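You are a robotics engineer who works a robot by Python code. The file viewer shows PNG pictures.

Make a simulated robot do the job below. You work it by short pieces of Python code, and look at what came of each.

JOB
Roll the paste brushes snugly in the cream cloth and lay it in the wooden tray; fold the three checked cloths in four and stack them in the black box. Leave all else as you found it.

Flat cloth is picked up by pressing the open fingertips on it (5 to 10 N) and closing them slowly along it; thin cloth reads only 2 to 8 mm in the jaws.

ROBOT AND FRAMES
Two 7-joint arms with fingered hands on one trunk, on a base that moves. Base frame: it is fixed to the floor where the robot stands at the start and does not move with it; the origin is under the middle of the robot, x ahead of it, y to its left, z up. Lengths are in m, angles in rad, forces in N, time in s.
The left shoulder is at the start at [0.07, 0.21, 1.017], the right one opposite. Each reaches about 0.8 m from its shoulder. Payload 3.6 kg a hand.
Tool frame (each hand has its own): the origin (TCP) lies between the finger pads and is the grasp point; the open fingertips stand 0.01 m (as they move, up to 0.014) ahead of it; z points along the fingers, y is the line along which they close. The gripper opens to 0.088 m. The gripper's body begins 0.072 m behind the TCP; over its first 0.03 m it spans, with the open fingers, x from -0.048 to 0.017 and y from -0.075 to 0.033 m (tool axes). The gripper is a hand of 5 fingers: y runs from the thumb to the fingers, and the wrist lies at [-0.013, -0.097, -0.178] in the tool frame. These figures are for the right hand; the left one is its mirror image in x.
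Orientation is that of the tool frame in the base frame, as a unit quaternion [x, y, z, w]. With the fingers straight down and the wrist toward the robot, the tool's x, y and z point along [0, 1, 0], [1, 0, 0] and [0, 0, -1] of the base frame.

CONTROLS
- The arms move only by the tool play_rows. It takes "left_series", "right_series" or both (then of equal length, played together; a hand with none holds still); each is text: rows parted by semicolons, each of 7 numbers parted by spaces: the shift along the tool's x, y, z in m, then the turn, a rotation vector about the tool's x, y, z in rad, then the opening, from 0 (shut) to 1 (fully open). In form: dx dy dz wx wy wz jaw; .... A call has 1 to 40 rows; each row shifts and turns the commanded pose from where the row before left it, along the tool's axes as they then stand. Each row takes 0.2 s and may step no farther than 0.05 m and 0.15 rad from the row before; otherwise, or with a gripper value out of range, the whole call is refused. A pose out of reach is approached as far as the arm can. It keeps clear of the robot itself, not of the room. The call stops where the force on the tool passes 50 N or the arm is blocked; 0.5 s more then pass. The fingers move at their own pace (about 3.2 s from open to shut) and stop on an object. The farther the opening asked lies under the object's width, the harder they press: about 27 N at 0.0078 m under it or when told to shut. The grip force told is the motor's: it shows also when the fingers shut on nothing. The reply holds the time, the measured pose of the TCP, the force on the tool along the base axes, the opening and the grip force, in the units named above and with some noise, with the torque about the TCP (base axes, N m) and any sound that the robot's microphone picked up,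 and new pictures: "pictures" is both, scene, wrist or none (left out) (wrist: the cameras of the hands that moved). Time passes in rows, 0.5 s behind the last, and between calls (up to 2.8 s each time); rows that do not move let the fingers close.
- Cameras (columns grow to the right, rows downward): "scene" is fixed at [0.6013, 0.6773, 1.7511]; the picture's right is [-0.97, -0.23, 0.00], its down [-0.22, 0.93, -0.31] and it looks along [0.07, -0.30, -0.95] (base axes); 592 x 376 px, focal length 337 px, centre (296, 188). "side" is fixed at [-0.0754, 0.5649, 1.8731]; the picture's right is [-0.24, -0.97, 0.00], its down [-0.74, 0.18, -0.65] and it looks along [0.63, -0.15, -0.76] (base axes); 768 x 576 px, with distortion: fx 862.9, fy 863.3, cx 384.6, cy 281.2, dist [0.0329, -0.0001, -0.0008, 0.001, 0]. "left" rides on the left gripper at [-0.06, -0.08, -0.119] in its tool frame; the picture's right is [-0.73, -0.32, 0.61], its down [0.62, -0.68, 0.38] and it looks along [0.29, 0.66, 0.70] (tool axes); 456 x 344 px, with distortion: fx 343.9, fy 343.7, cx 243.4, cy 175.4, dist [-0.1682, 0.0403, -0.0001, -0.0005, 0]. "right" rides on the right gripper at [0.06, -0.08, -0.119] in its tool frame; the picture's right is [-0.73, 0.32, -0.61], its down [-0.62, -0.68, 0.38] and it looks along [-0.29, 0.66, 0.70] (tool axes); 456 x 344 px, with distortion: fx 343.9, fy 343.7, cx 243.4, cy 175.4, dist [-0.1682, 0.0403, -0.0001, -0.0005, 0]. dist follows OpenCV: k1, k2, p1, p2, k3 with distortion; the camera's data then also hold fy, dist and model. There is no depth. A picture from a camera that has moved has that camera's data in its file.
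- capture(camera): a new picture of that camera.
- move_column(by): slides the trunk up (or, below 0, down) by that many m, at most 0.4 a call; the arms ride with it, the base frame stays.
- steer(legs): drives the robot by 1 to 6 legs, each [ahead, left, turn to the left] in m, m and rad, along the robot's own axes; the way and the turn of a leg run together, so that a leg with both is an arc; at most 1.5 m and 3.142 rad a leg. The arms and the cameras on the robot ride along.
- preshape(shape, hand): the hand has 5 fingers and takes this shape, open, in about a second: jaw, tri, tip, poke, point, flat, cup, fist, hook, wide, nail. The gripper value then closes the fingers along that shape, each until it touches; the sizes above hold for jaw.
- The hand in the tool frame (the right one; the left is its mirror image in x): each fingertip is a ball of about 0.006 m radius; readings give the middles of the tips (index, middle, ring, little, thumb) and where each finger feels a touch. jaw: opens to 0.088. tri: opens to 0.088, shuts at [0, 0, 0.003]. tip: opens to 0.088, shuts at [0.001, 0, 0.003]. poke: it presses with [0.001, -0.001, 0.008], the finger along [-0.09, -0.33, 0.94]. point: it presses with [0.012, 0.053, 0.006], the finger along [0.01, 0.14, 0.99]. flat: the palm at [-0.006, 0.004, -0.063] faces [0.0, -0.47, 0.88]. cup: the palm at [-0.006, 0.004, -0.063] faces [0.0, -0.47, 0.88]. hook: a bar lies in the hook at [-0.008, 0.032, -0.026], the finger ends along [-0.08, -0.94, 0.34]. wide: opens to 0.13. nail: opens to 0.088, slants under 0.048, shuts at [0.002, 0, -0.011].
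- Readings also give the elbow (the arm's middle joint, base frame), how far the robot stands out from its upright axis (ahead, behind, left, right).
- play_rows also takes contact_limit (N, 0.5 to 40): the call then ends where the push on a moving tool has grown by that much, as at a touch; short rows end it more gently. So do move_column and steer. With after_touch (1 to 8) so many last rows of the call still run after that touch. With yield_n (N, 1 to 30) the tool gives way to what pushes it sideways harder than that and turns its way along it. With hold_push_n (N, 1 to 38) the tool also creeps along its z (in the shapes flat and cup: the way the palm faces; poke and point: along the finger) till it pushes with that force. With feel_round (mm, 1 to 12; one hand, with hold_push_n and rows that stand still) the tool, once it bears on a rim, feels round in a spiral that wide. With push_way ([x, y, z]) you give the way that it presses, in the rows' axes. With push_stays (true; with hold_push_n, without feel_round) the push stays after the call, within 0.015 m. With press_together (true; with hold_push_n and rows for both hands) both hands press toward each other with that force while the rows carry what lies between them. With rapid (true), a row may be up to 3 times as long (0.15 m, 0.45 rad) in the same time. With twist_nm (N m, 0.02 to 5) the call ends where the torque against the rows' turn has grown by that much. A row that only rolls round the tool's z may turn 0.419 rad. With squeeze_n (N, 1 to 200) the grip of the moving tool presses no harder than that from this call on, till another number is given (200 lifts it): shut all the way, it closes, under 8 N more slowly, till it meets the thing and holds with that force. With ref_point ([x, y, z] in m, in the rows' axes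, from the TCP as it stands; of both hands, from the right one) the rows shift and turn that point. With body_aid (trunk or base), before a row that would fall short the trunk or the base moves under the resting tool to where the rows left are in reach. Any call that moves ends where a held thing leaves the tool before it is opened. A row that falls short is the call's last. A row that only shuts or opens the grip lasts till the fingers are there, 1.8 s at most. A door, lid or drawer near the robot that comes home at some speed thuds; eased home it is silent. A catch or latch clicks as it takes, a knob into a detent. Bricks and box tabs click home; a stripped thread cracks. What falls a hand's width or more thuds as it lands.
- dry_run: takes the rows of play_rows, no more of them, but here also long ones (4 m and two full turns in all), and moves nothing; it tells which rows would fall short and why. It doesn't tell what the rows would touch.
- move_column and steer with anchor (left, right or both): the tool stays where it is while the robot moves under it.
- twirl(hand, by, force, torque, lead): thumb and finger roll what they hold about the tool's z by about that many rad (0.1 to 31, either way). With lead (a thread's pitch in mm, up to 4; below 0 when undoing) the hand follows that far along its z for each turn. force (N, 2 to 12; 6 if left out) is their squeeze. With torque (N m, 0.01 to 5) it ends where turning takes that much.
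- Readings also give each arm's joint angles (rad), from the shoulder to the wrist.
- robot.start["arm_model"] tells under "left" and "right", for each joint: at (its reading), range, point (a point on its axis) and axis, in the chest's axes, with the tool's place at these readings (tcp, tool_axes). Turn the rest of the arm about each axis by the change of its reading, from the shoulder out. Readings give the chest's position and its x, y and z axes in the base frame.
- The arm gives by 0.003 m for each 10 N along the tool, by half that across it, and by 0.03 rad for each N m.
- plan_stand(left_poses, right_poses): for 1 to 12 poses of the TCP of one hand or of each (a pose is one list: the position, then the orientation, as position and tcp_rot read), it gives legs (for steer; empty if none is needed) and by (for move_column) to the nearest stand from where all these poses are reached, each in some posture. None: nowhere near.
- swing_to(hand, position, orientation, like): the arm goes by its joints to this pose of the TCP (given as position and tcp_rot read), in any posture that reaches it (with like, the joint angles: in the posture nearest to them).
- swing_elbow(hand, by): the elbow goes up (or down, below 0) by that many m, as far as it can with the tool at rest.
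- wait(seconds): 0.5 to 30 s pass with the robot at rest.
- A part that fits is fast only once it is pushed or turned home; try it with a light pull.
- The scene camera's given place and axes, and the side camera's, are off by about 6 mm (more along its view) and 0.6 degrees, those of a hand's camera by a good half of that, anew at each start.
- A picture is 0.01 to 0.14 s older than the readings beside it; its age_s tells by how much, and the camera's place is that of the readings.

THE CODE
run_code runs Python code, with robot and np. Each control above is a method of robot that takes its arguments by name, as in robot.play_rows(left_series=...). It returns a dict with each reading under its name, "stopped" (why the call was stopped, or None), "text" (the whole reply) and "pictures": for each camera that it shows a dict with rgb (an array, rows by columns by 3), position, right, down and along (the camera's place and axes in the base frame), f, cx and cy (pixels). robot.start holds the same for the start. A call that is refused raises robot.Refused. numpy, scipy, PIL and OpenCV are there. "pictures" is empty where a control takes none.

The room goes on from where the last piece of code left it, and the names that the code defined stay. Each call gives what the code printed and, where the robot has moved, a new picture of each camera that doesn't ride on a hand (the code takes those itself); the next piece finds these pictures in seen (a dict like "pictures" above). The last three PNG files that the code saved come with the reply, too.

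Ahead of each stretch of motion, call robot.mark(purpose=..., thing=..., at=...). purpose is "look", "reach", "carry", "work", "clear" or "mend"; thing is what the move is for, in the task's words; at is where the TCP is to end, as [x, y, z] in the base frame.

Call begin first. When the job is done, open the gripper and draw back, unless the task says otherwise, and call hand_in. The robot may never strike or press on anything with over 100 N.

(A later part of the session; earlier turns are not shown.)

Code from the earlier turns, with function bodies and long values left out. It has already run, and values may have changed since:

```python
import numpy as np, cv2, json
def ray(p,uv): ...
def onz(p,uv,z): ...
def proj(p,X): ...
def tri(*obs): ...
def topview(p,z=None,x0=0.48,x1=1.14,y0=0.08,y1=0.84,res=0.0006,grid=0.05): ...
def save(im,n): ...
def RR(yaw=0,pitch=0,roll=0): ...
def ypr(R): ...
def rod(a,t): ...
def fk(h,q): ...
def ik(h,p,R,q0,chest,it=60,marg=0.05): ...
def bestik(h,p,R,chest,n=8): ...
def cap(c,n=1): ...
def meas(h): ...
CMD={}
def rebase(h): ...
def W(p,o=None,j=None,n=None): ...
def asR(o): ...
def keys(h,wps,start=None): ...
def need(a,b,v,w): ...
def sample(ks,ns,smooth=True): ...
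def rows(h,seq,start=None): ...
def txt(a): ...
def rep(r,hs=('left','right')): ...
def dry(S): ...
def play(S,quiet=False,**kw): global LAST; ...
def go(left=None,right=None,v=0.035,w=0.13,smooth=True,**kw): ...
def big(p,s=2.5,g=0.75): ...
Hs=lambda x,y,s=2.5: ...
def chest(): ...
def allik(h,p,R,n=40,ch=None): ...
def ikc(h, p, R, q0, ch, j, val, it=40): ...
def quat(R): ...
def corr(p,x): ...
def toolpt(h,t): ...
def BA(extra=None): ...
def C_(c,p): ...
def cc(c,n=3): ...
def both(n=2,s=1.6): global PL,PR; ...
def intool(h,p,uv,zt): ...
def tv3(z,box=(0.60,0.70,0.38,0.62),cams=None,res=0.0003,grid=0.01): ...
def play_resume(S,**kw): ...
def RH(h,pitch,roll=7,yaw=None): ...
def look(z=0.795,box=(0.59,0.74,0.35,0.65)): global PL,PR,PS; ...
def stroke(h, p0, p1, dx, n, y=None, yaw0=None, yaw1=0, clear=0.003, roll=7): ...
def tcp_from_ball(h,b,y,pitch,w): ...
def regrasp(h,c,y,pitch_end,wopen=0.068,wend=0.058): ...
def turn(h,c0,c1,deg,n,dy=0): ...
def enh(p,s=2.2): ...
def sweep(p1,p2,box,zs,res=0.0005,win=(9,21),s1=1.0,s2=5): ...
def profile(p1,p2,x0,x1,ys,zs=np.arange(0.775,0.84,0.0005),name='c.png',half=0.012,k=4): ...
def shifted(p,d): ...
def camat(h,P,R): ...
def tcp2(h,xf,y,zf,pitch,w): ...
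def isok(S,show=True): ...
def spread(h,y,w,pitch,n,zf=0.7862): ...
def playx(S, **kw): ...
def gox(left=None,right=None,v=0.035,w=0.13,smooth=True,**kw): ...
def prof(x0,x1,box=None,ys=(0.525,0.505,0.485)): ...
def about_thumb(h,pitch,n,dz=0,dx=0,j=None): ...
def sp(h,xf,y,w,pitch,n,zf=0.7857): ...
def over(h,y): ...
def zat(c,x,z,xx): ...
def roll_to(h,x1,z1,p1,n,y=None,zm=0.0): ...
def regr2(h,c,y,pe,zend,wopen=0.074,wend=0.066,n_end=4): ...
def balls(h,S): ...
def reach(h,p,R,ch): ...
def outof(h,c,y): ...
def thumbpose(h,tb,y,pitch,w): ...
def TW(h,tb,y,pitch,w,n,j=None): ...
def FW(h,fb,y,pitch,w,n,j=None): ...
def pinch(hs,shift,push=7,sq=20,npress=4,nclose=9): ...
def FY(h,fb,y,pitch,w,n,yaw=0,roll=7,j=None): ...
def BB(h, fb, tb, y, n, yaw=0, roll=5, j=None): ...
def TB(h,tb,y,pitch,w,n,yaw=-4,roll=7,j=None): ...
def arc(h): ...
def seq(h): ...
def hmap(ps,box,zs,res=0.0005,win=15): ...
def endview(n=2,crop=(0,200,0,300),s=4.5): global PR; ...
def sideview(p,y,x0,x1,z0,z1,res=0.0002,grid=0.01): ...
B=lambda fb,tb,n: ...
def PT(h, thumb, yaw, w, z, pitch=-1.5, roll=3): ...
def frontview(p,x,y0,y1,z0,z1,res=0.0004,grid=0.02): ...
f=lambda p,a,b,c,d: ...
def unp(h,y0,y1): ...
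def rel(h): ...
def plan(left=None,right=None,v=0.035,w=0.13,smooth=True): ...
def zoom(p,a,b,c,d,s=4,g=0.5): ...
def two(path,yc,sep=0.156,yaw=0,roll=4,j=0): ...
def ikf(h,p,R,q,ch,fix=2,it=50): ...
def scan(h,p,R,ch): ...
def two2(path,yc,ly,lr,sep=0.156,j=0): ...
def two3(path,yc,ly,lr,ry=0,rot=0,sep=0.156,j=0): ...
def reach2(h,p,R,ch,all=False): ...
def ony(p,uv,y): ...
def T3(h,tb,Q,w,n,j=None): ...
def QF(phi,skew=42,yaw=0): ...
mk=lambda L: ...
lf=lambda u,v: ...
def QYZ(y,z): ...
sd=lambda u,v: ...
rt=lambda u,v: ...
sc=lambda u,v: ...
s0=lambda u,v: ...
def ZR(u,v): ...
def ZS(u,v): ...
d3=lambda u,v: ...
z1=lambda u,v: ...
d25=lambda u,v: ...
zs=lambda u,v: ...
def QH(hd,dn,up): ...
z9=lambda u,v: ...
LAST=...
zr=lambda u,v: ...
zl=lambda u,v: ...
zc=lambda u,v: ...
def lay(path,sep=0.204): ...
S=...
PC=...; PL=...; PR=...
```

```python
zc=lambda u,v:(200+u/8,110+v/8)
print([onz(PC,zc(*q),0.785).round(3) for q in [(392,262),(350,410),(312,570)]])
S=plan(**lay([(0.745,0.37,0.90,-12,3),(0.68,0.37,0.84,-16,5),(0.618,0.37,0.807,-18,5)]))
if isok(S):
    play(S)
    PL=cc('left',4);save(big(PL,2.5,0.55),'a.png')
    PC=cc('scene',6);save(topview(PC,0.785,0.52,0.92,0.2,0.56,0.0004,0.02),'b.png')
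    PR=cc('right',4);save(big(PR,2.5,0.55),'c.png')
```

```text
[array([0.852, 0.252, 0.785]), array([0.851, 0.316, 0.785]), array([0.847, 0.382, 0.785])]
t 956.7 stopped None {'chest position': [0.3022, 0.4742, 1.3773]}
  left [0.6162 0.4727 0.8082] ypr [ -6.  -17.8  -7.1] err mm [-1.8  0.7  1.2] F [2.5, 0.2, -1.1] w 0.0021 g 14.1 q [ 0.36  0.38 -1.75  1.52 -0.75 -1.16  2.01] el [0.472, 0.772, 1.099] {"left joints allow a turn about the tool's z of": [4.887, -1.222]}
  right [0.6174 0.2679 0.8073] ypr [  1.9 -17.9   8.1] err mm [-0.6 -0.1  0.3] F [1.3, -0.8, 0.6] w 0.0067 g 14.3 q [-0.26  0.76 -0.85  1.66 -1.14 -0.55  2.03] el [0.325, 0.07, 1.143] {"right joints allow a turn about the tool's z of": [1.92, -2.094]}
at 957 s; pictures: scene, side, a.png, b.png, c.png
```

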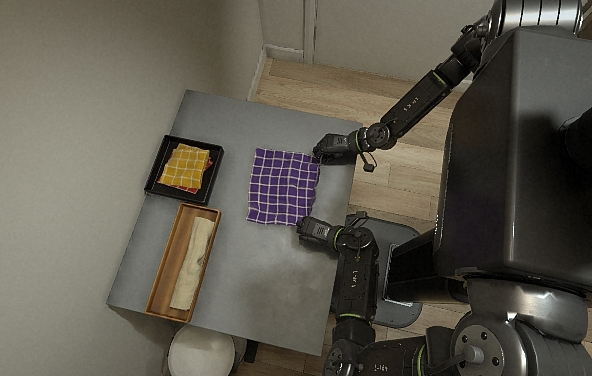

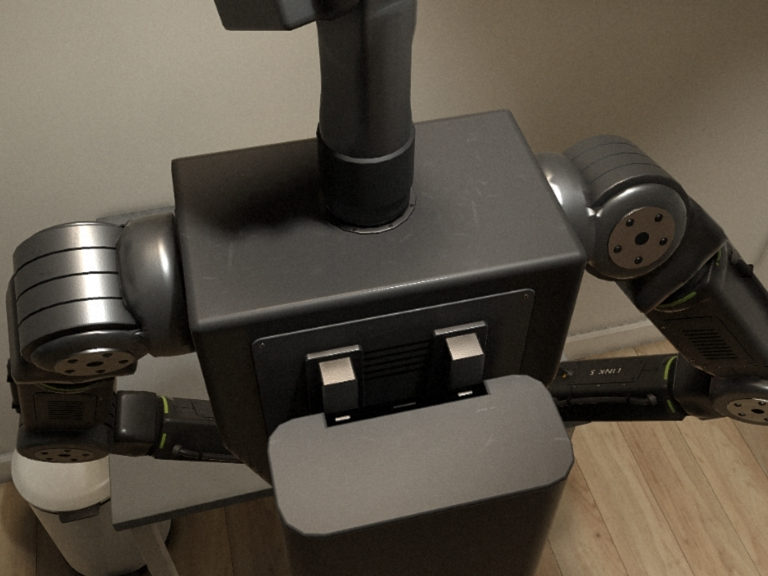

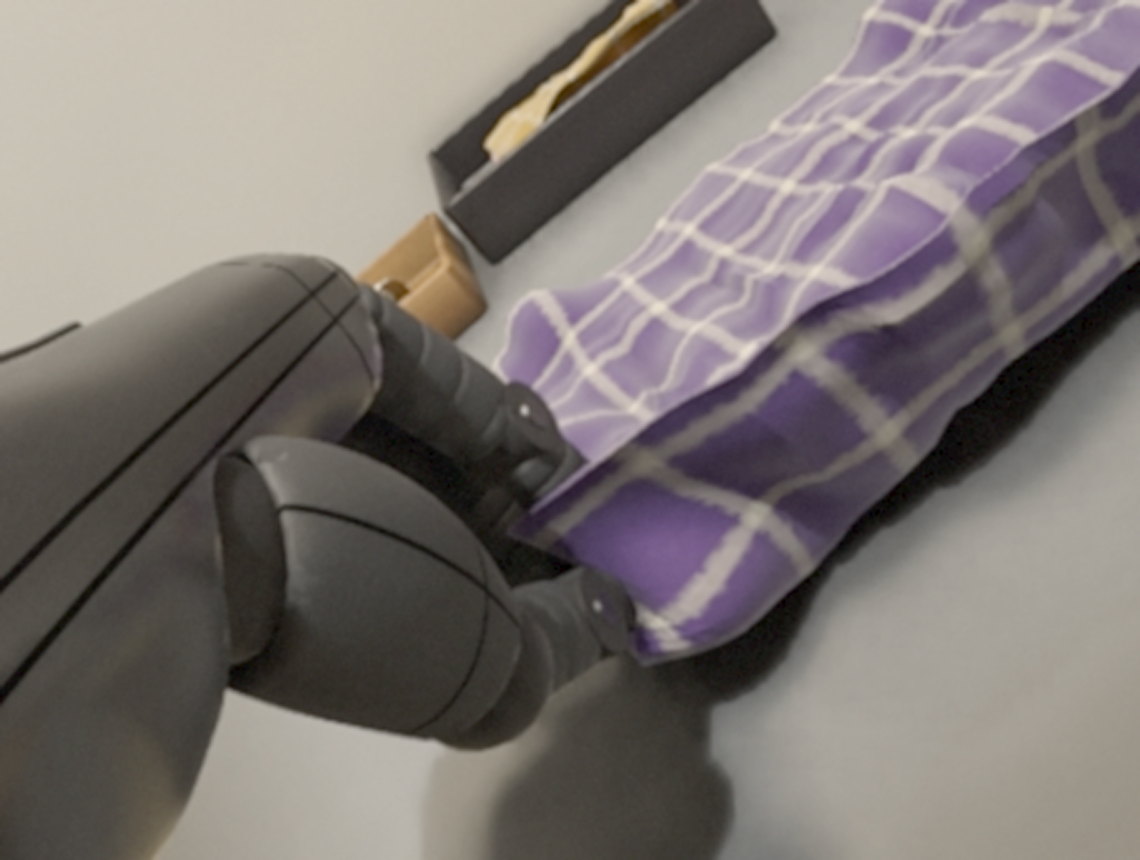

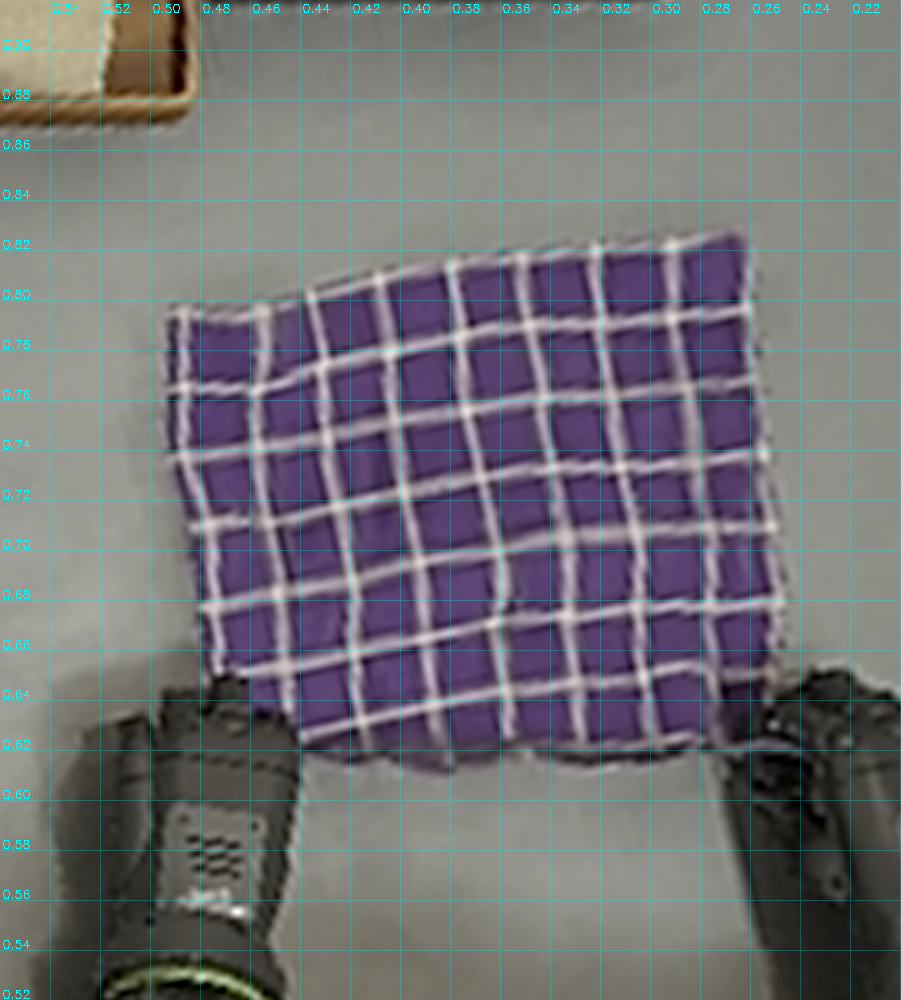

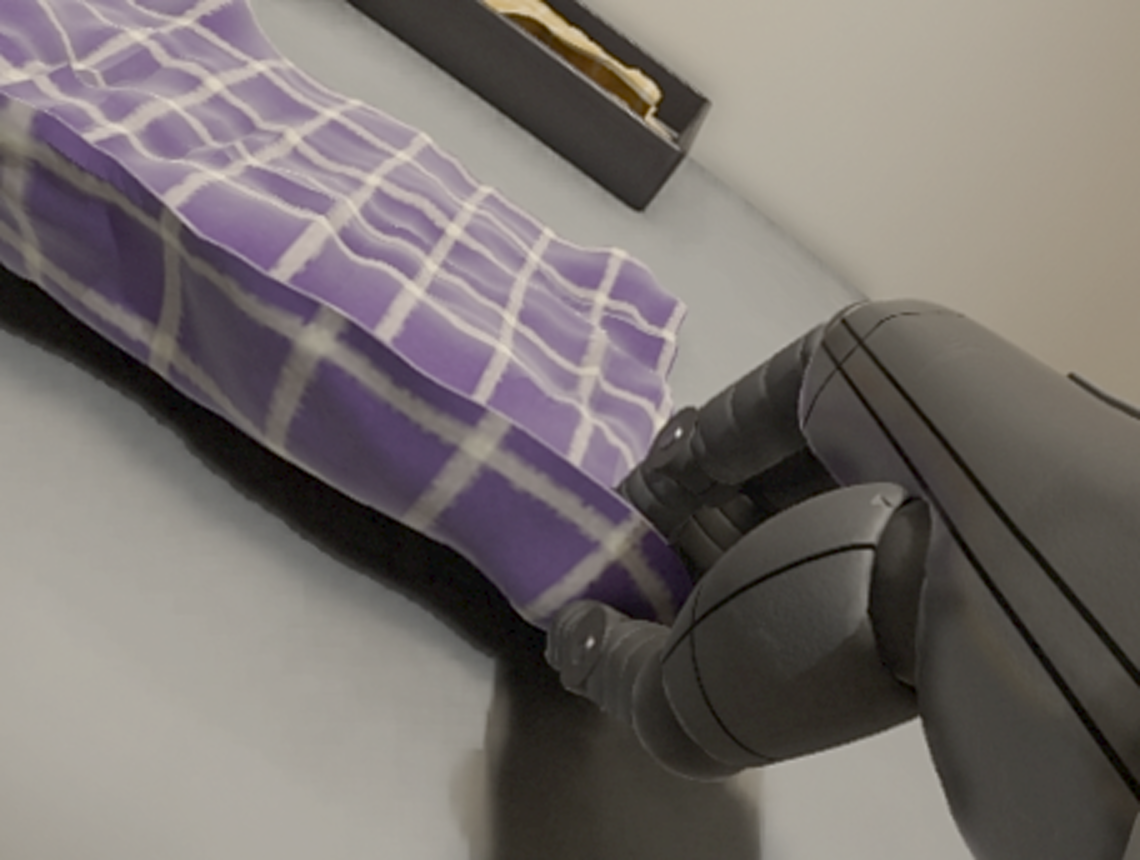

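```python
robot.mark(purpose='clear',thing='purple checked cloth',at=[0.6,0.37,0.89])
Wp={}
for h in ('left','right'):
    P,R=CMD[h];ro=7 if h=='left' else 8;yw=-6 if h=='left' else 2
    Wp[h]=[W(P+[-0.011,0,0.002],R,0.28,4),W(P+[-0.035,0,0.006],R,0.42,3),W(P+[-0.052,0,0.025],RH(h,-18,ro,yw),0.4545,3),W(P+[-0.035,0,0.085],RH(h,-14,ro,yw),0.4545,4)]
S=plan(**Wp)
if isok(S):
    playx(S)
    PL=cc('left',4);save(big(PL,2.5,0.55),'a.png')
    PC=cc('scene',6);save(topview(PC,0.785,0.52,0.92,0.2,0.56,0.0004,0.02),'b.png')
    PR=cc('right',4);save(big(PR,2.5,0.55),'c.png')
```

```text
t 960.7 stopped None {'chest position': [0.3016, 0.4741, 1.3767]}
  left [0.5814 0.4722 0.8937] ypr [ -6.1 -13.8  -6.9] err mm [-1.6  0.2  1.7] F [1.1, -0.1, -0.7] w 0.0382 g 0.1 q [ 0.08  0.49 -1.4   1.96 -0.72 -1.22  1.54] el [0.399, 0.804, 1.094] {"left joints allow a turn about the tool's z of": [2.094, -1.047]}
  right [0.5819 0.268  0.8925] ypr [  1.9 -13.9   7.9] err mm [-1.1  0.   0.5] F [0.7, -0.5, -0.3] w 0.0395 g 0.0 q [-0.38  1.   -0.84  2.1  -0.8  -0.75  1.76] el [0.318, 0.018, 1.199] {"right joints allow a turn about the tool's z of": [1.571, -4.538]}
at 961 s; pictures: scene, side, a.png, b.png, c.png
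```

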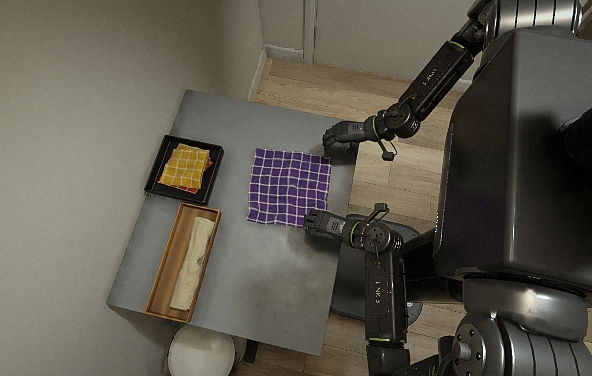

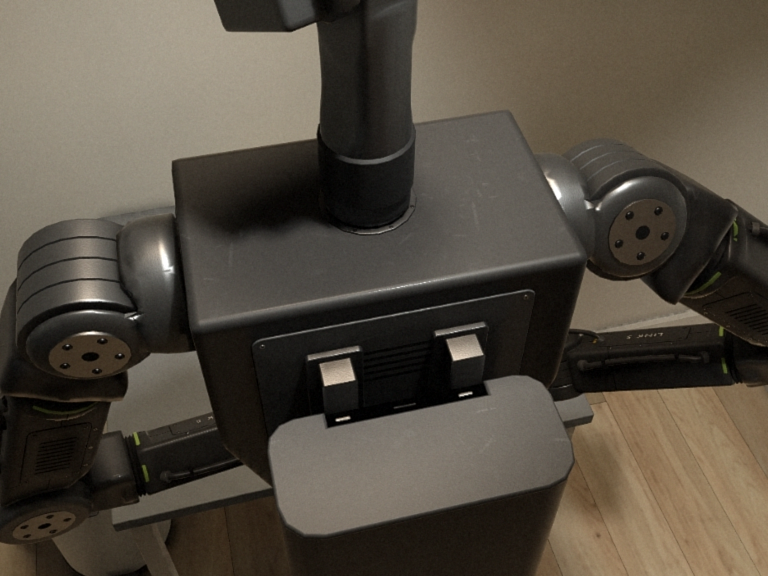

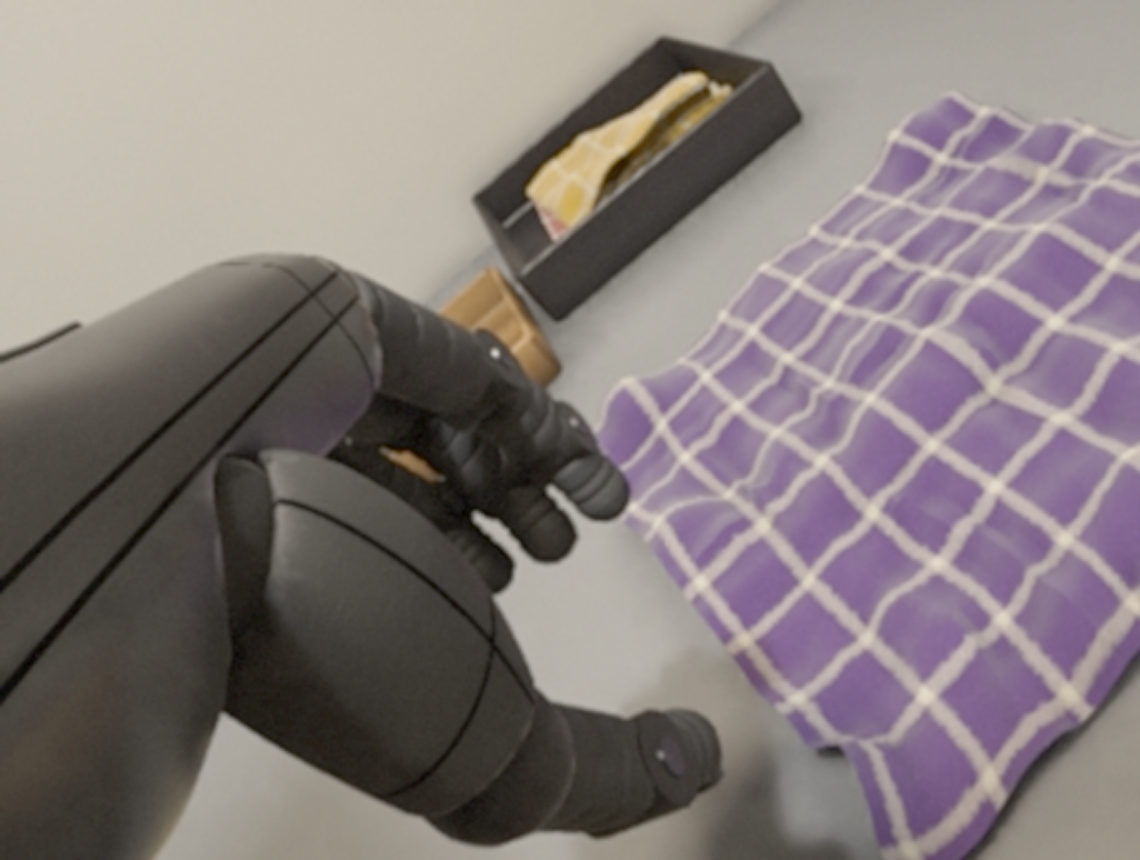

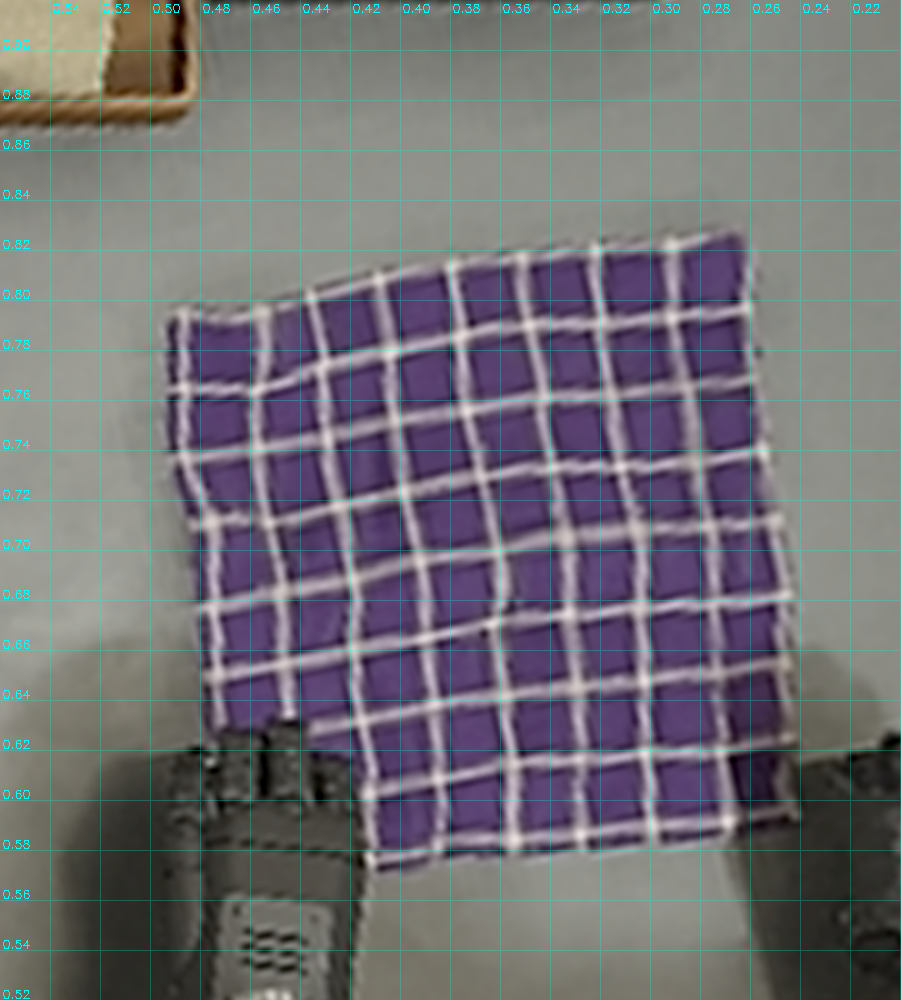

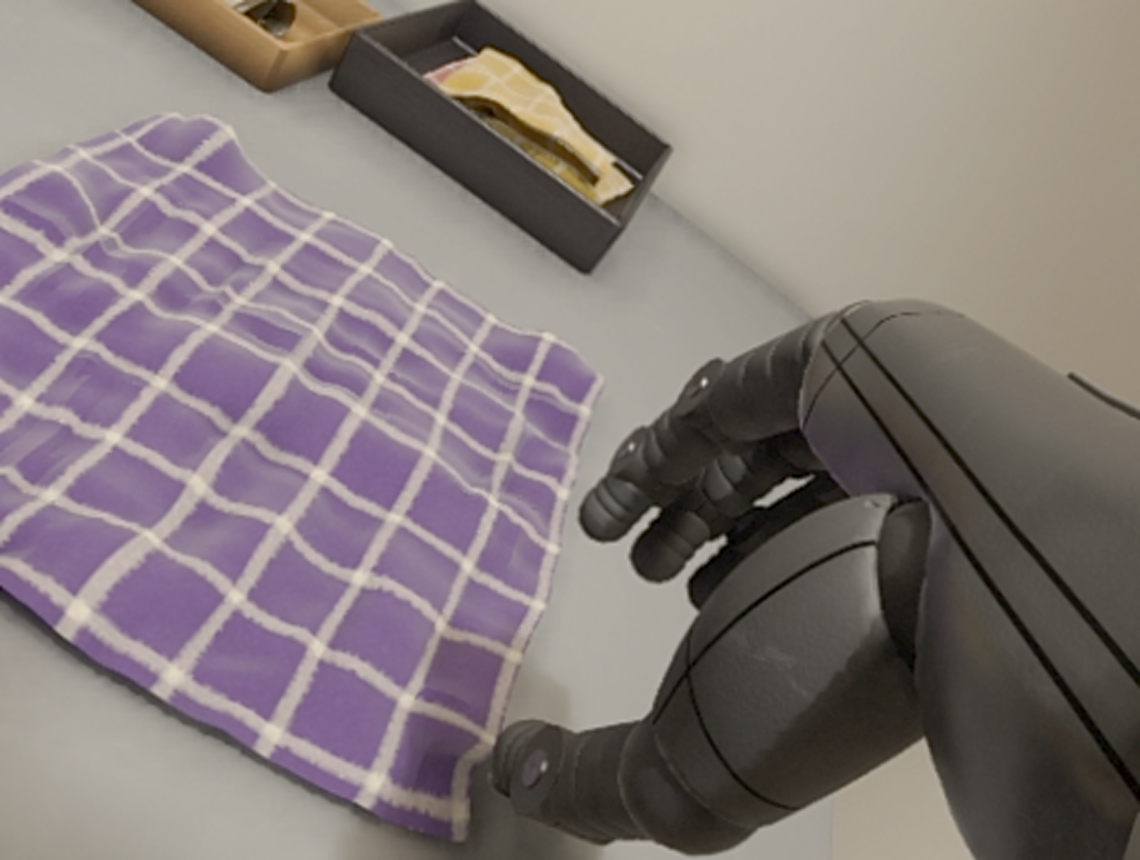

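```python
a=topview(PL,0.785,0.55,0.85,0.22,0.52,0.0005,0.02);b=topview(PR,0.785,0.55,0.85,0.22,0.52,0.0005,0.02);PC=cc('scene',10);c=topview(PC,0.785,0.55,0.85,0.22,0.52,0.0005,0.02)
save(np.hstack([a,b]),'a.png');save(c,'b.png')
```

```text
at 961 s; pictures: a.png, b.png
```

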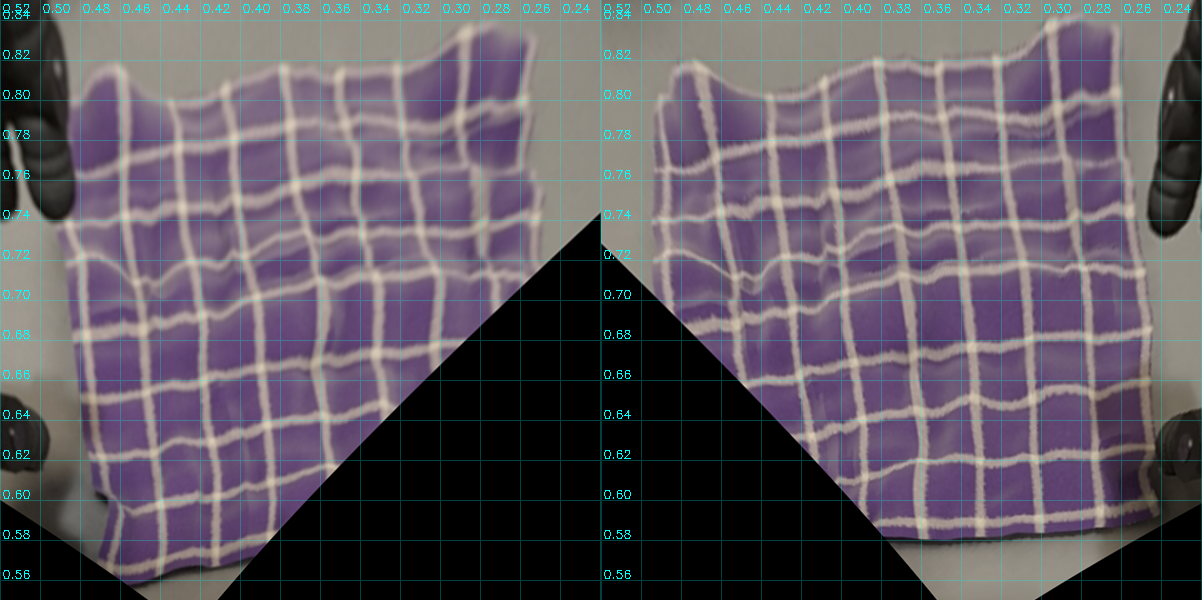

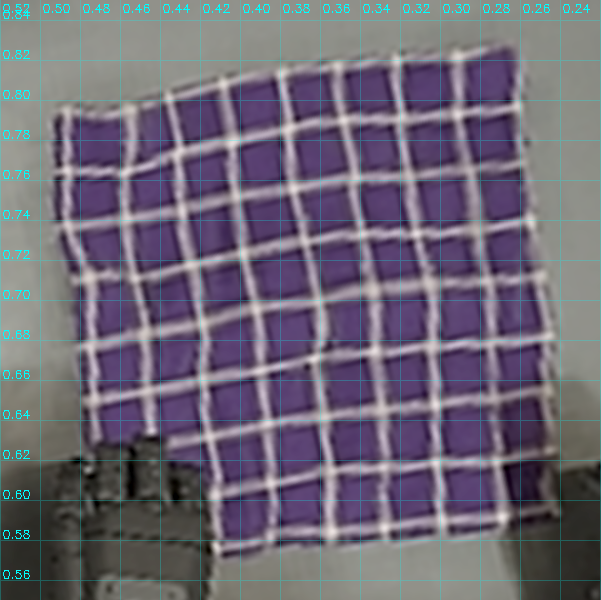

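```python
robot.mark(purpose='reach',thing='purple checked cloth midline',at=[0.694,0.364,0.79])
GL=np.array([0.6825,0.447,0.7955]);GR=np.array([0.706,0.280,0.7955])
QL_=RH('left',-1.5,3,5);QR_=RH('right',-1.5,3,7.5)
S=plan(left=[W(GL+[-0.02,0.004,0.055],RH('left',-4,4,3),0.4545,4),W(GL+[0,0,0.015],QL_,0.4545,3),W(GL,QL_,0.4545,2)],
       right=[W(GR+[-0.02,-0.002,0.055],RH('right',-4,4,6),0.4545,4),W(GR+[0,0,0.015],QR_,0.4545,3),W(GR,QR_,0.4545,2)])
if isok(S):
    play(S)
    PL=cc('left',4);save(big(PL,2.5,0.55),'a.png')
    PR=cc('right',4);save(big(PR,2.5,0.55),'c.png')
    for h in ('left','right'):
        P,R=meas(h);print([(P+R@np.array(t)).round(4) for t in LAST[h+'_fingertips']])
```

```text
t 963.0 stopped None {'chest position': [0.303, 0.4738, 1.3771]}
  left [0.6815 0.4474 0.796 ] ypr [ 4.9 -1.4 -2.9] err mm [-1.   0.4  0.5] F [-0.2, -0.4, -0.1] w 0.0382 g 0.1 q [ 0.24  0.15 -1.23  1.33 -0.41 -1.09  1.52] el [0.456, 0.703, 1.081] {"left joints allow a turn about the tool's z of": [2.793, -0.524]}
  right [0.7055 0.2798 0.7961] ypr [ 7.5 -1.4  3.2] err mm [-0.5 -0.2  0.6] F [1.0, 0.5, 0.4] w 0.0395 g 0.2 q [ 0.2   0.72 -1.08  1.54 -0.12 -0.59  1.22] el [0.432, 0.08, 1.138] {"right joints allow a turn about the tool's z of": [1.571, -5.585]}
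[array([0.7069, 0.4447, 0.7928]), array([0.7068, 0.4579, 0.7928]), array([0.7055, 0.4726, 0.7953]), array([0.7061, 0.4872, 0.8051]), array([0.6551, 0.4448, 0.7923])]
[array([0.7307, 0.2889, 0.7946]), array([0.7327, 0.2737, 0.7932]), array([0.7344, 0.2604, 0.7958]), array([0.7374, 0.2475, 0.8045]), array([0.68  , 0.2771, 0.793 ])]
at 963 s; pictures: scene, side, a.png, c.png
```

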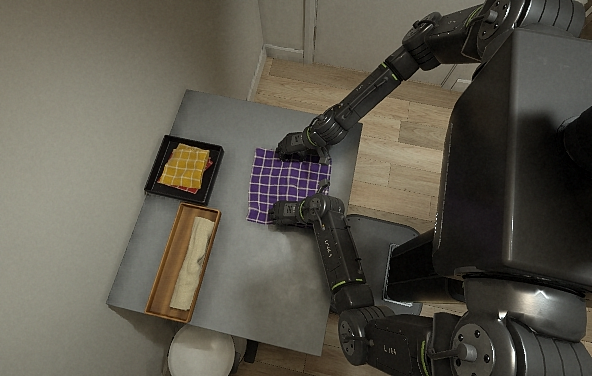

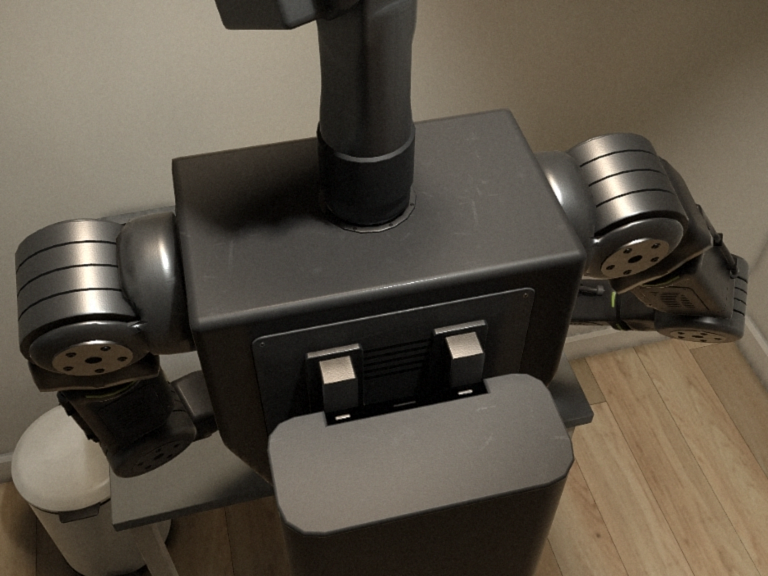

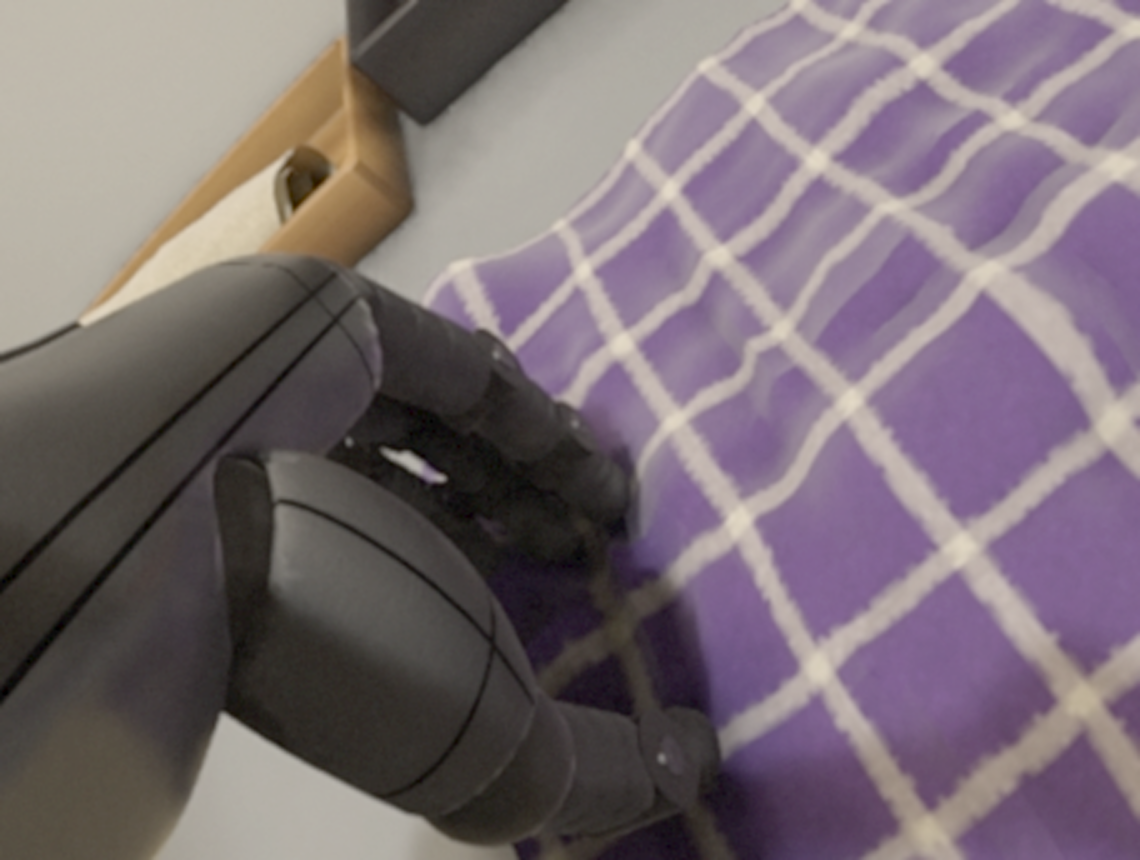

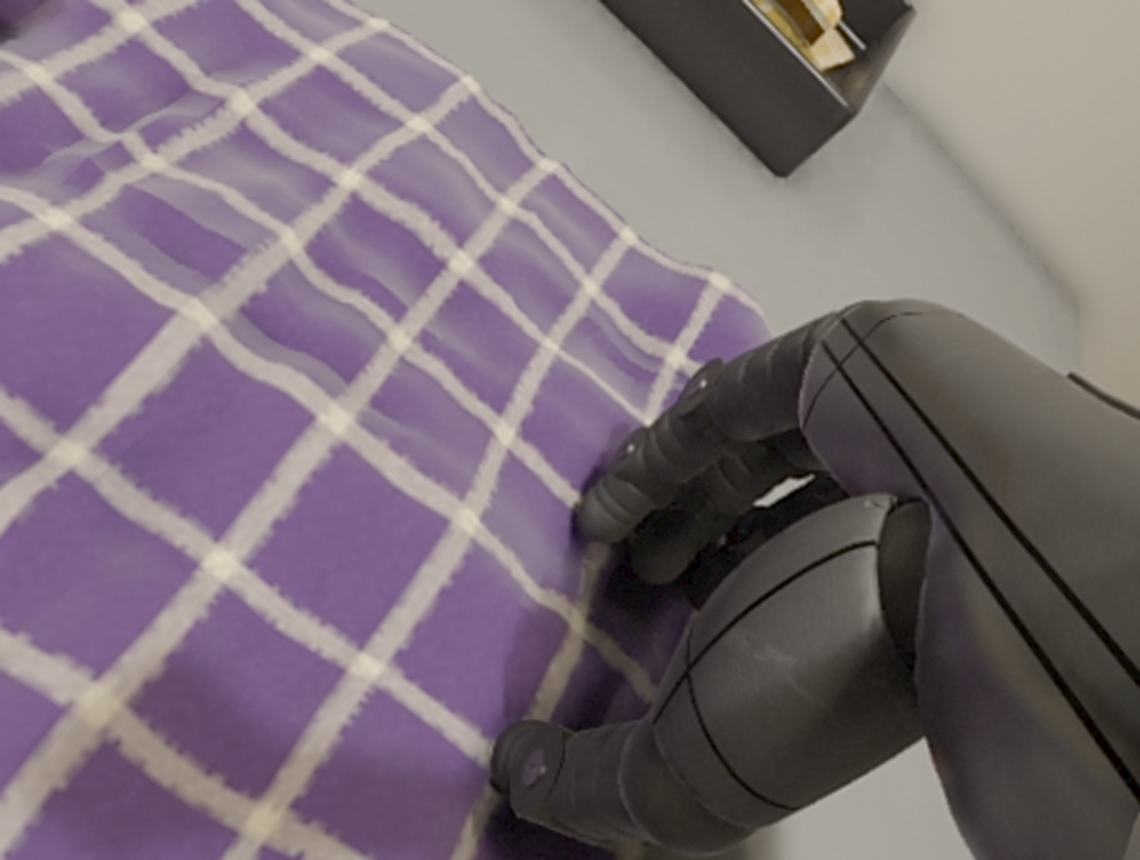

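```python
robot.mark(purpose='work',thing='purple checked cloth (first fold)',at=[0.694,0.364,0.93])
r=pinch(['left','right'],{'left':0,'right':0},push=7,sq=14,npress=4,nclose=9)
PL=cc('left',4);save(big(PL,2.5,0.55),'a.png')
PR=cc('right',4);save(big(PR,2.5,0.55),'c.png')
PC=cc('scene',6);save(topview(PC,0.785,0.55,0.85,0.22,0.52,0.0004,0.02),'b.png')
```

```text
t 968.7 stopped None {'chest position': [0.3015, 0.4742, 1.3772]}
  left [0.6824 0.4462 0.7886] ypr [ 4.9 -1.7 -3.1] err mm [0. 0. 0.] F [1.6, -0.8, 8.0] w 0.0082 g 14.3 q [ 0.24  0.13 -1.23  1.28 -0.43 -1.06  1.53] el [0.456, 0.698, 1.081] {'left_mean force': [1.01, 0.13, 5.63], "left joints allow a turn about the tool's z of": [2.618, -0.524]}
  right [0.7061 0.2809 0.789 ] ypr [ 7.5 -1.6  3.2] err mm [0. 0. 0.] F [1.1, -0.4, 8.0] w 0.0078 g 14.0 q [ 0.2   0.7  -1.07  1.5  -0.13 -0.57  1.22] el [0.432, 0.086, 1.134] {'right_mean force': [1.62, -0.21, 5.73], "right joints allow a turn about the tool's z of": [1.571, -5.585]}
at 969 s; pictures: scene, side, a.png, c.png, b.png
```

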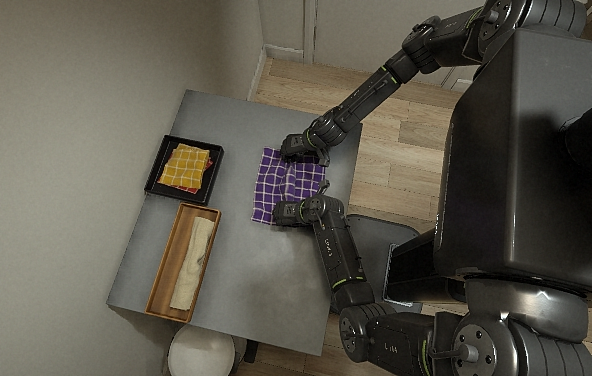

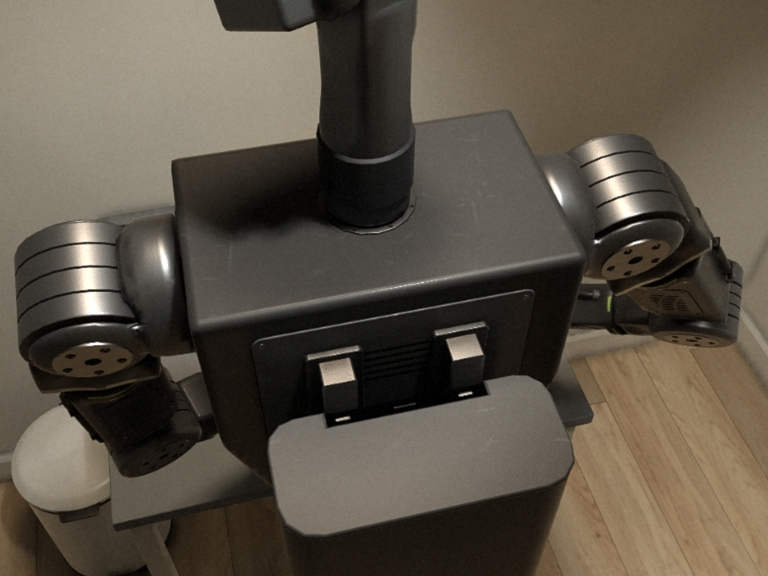

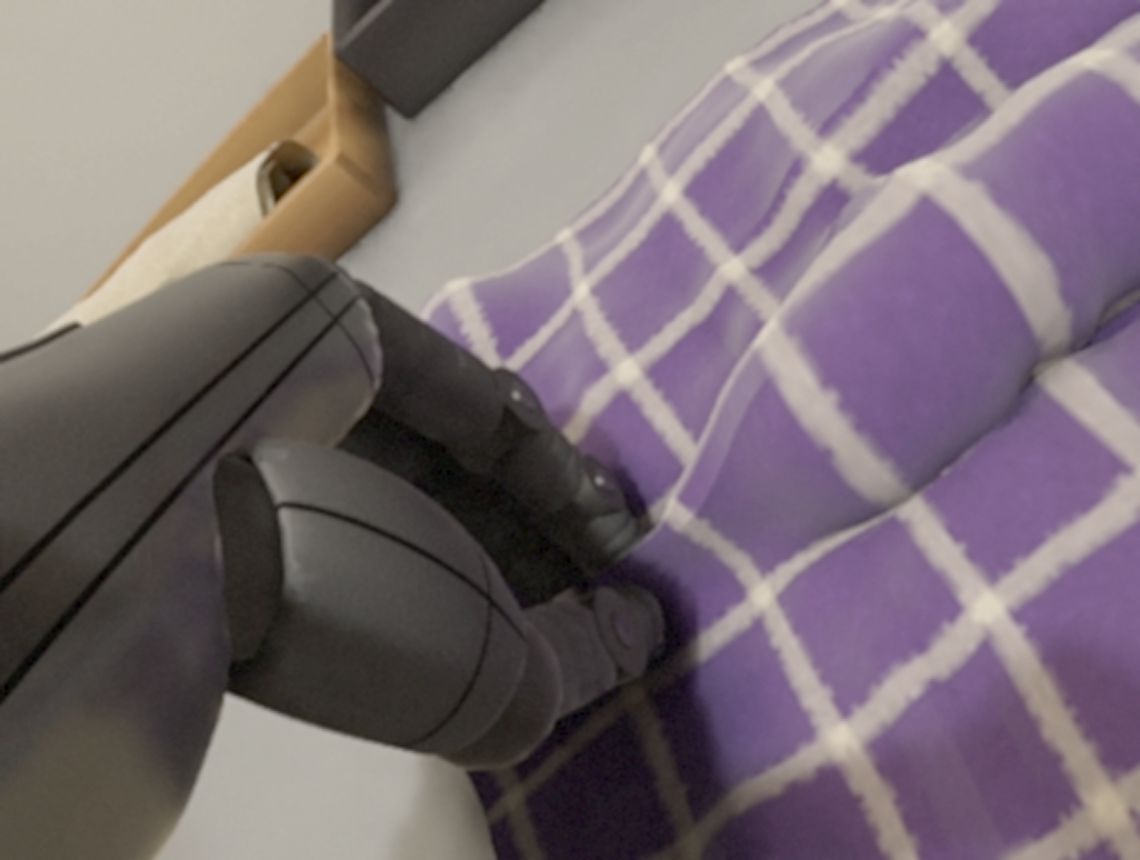

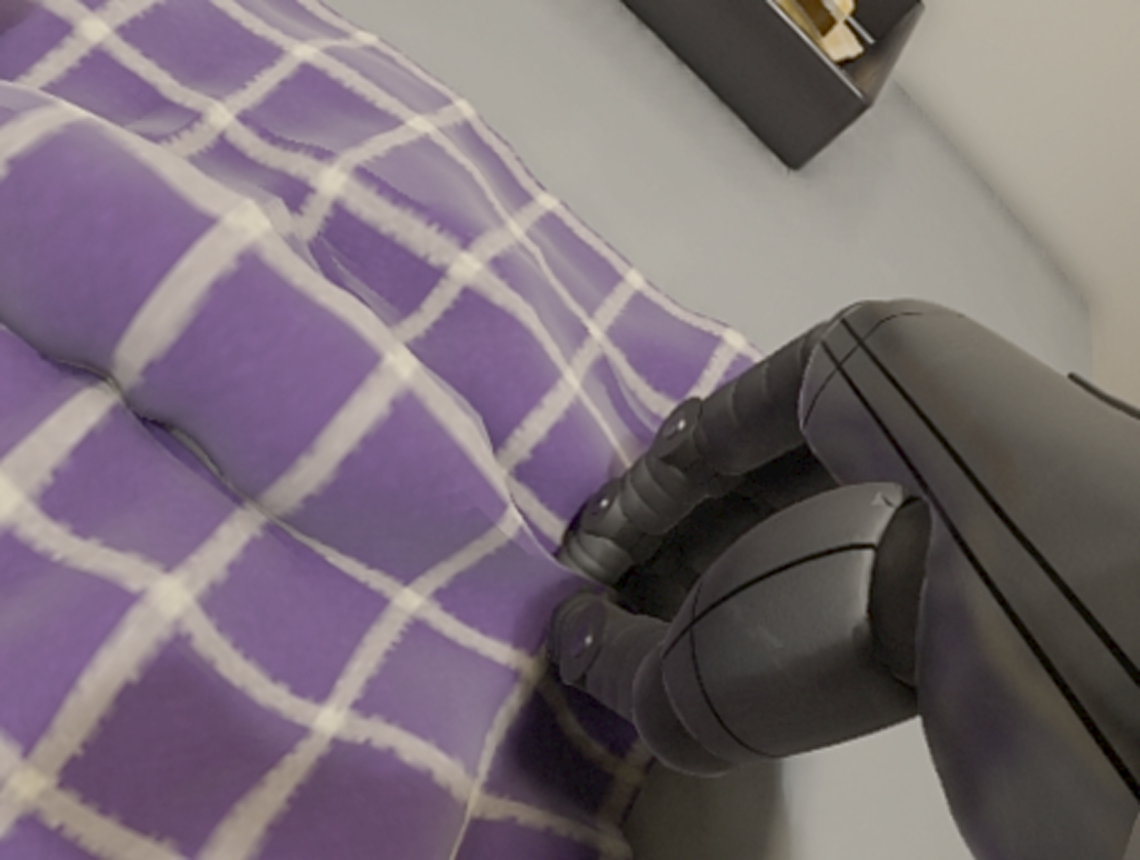

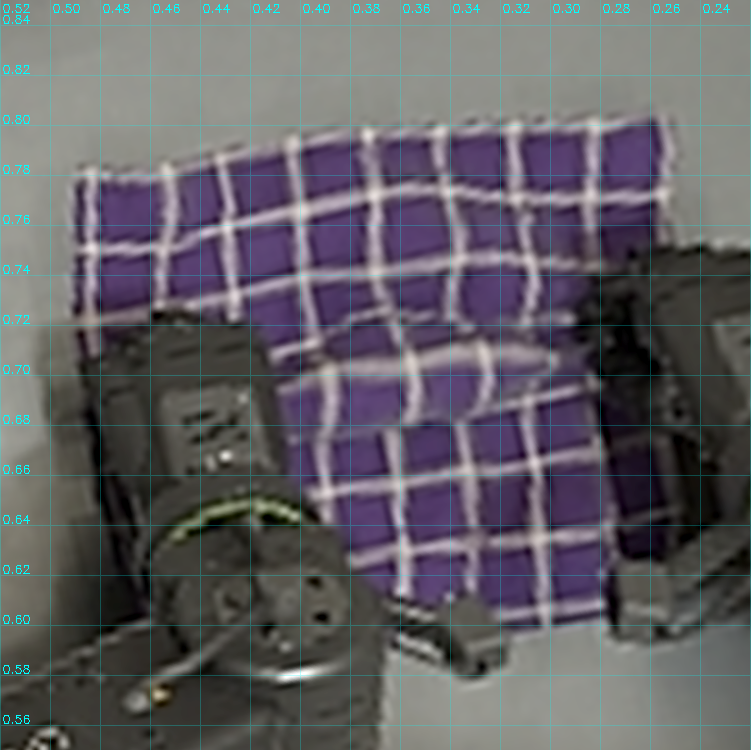

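```python
sep=np.linalg.norm(CMD['left'][0]-CMD['right'][0]);print(sep)
S=plan(**two3([(0.6945,0.825,-1.5,3),(0.697,0.885,-1,4),(0.715,0.93,0,4)],[0.3635,0.3625,0.355],[5,4,1],[3,4,6],[7.5,7,4],[8.1,7.5,5],sep=0.168))
if isok(S):
    play(S)
    PL=cc('left',4);save(big(PL,2.5,0.55),'a.png')
    PR=cc('right',4);save(big(PR,2.5,0.55),'c.png')
    PC=cc('scene',6);save(zoom(PC,120,230,230,330,9,0.55),'b.png')
```

```text
0.16699083807203316
t 971.6 stopped None {'chest position': [0.3032, 0.4737, 1.3769]}
  left [0.708  0.439  0.9263] ypr [ 1.3  0.4 -5.8] err mm [ 0.3  0.3 -3.7] F [0.4, -0.1, -0.5] w 0.0078 g 14.4 q [ 0.32  0.24 -1.12  1.78 -0.16 -1.37  1.23] el [0.481, 0.731, 1.093] {"left joints allow a turn about the tool's z of": [1.396, -0.349]}
  right [0.7214 0.2716 0.927 ] ypr [4.  0.1 3.7] err mm [-0.9  0.3 -3. ] F [0.9, 0.1, -0.9] w 0.0055 g 14.4 q [ 0.32  0.95 -1.03  1.99  0.19 -0.93  1.14] el [0.445, 0.0289, 1.193] {"right joints allow a turn about the tool's z of": [0.524, -0.698]}
at 973 s; pictures: scene, side, a.png, c.png, b.png
```

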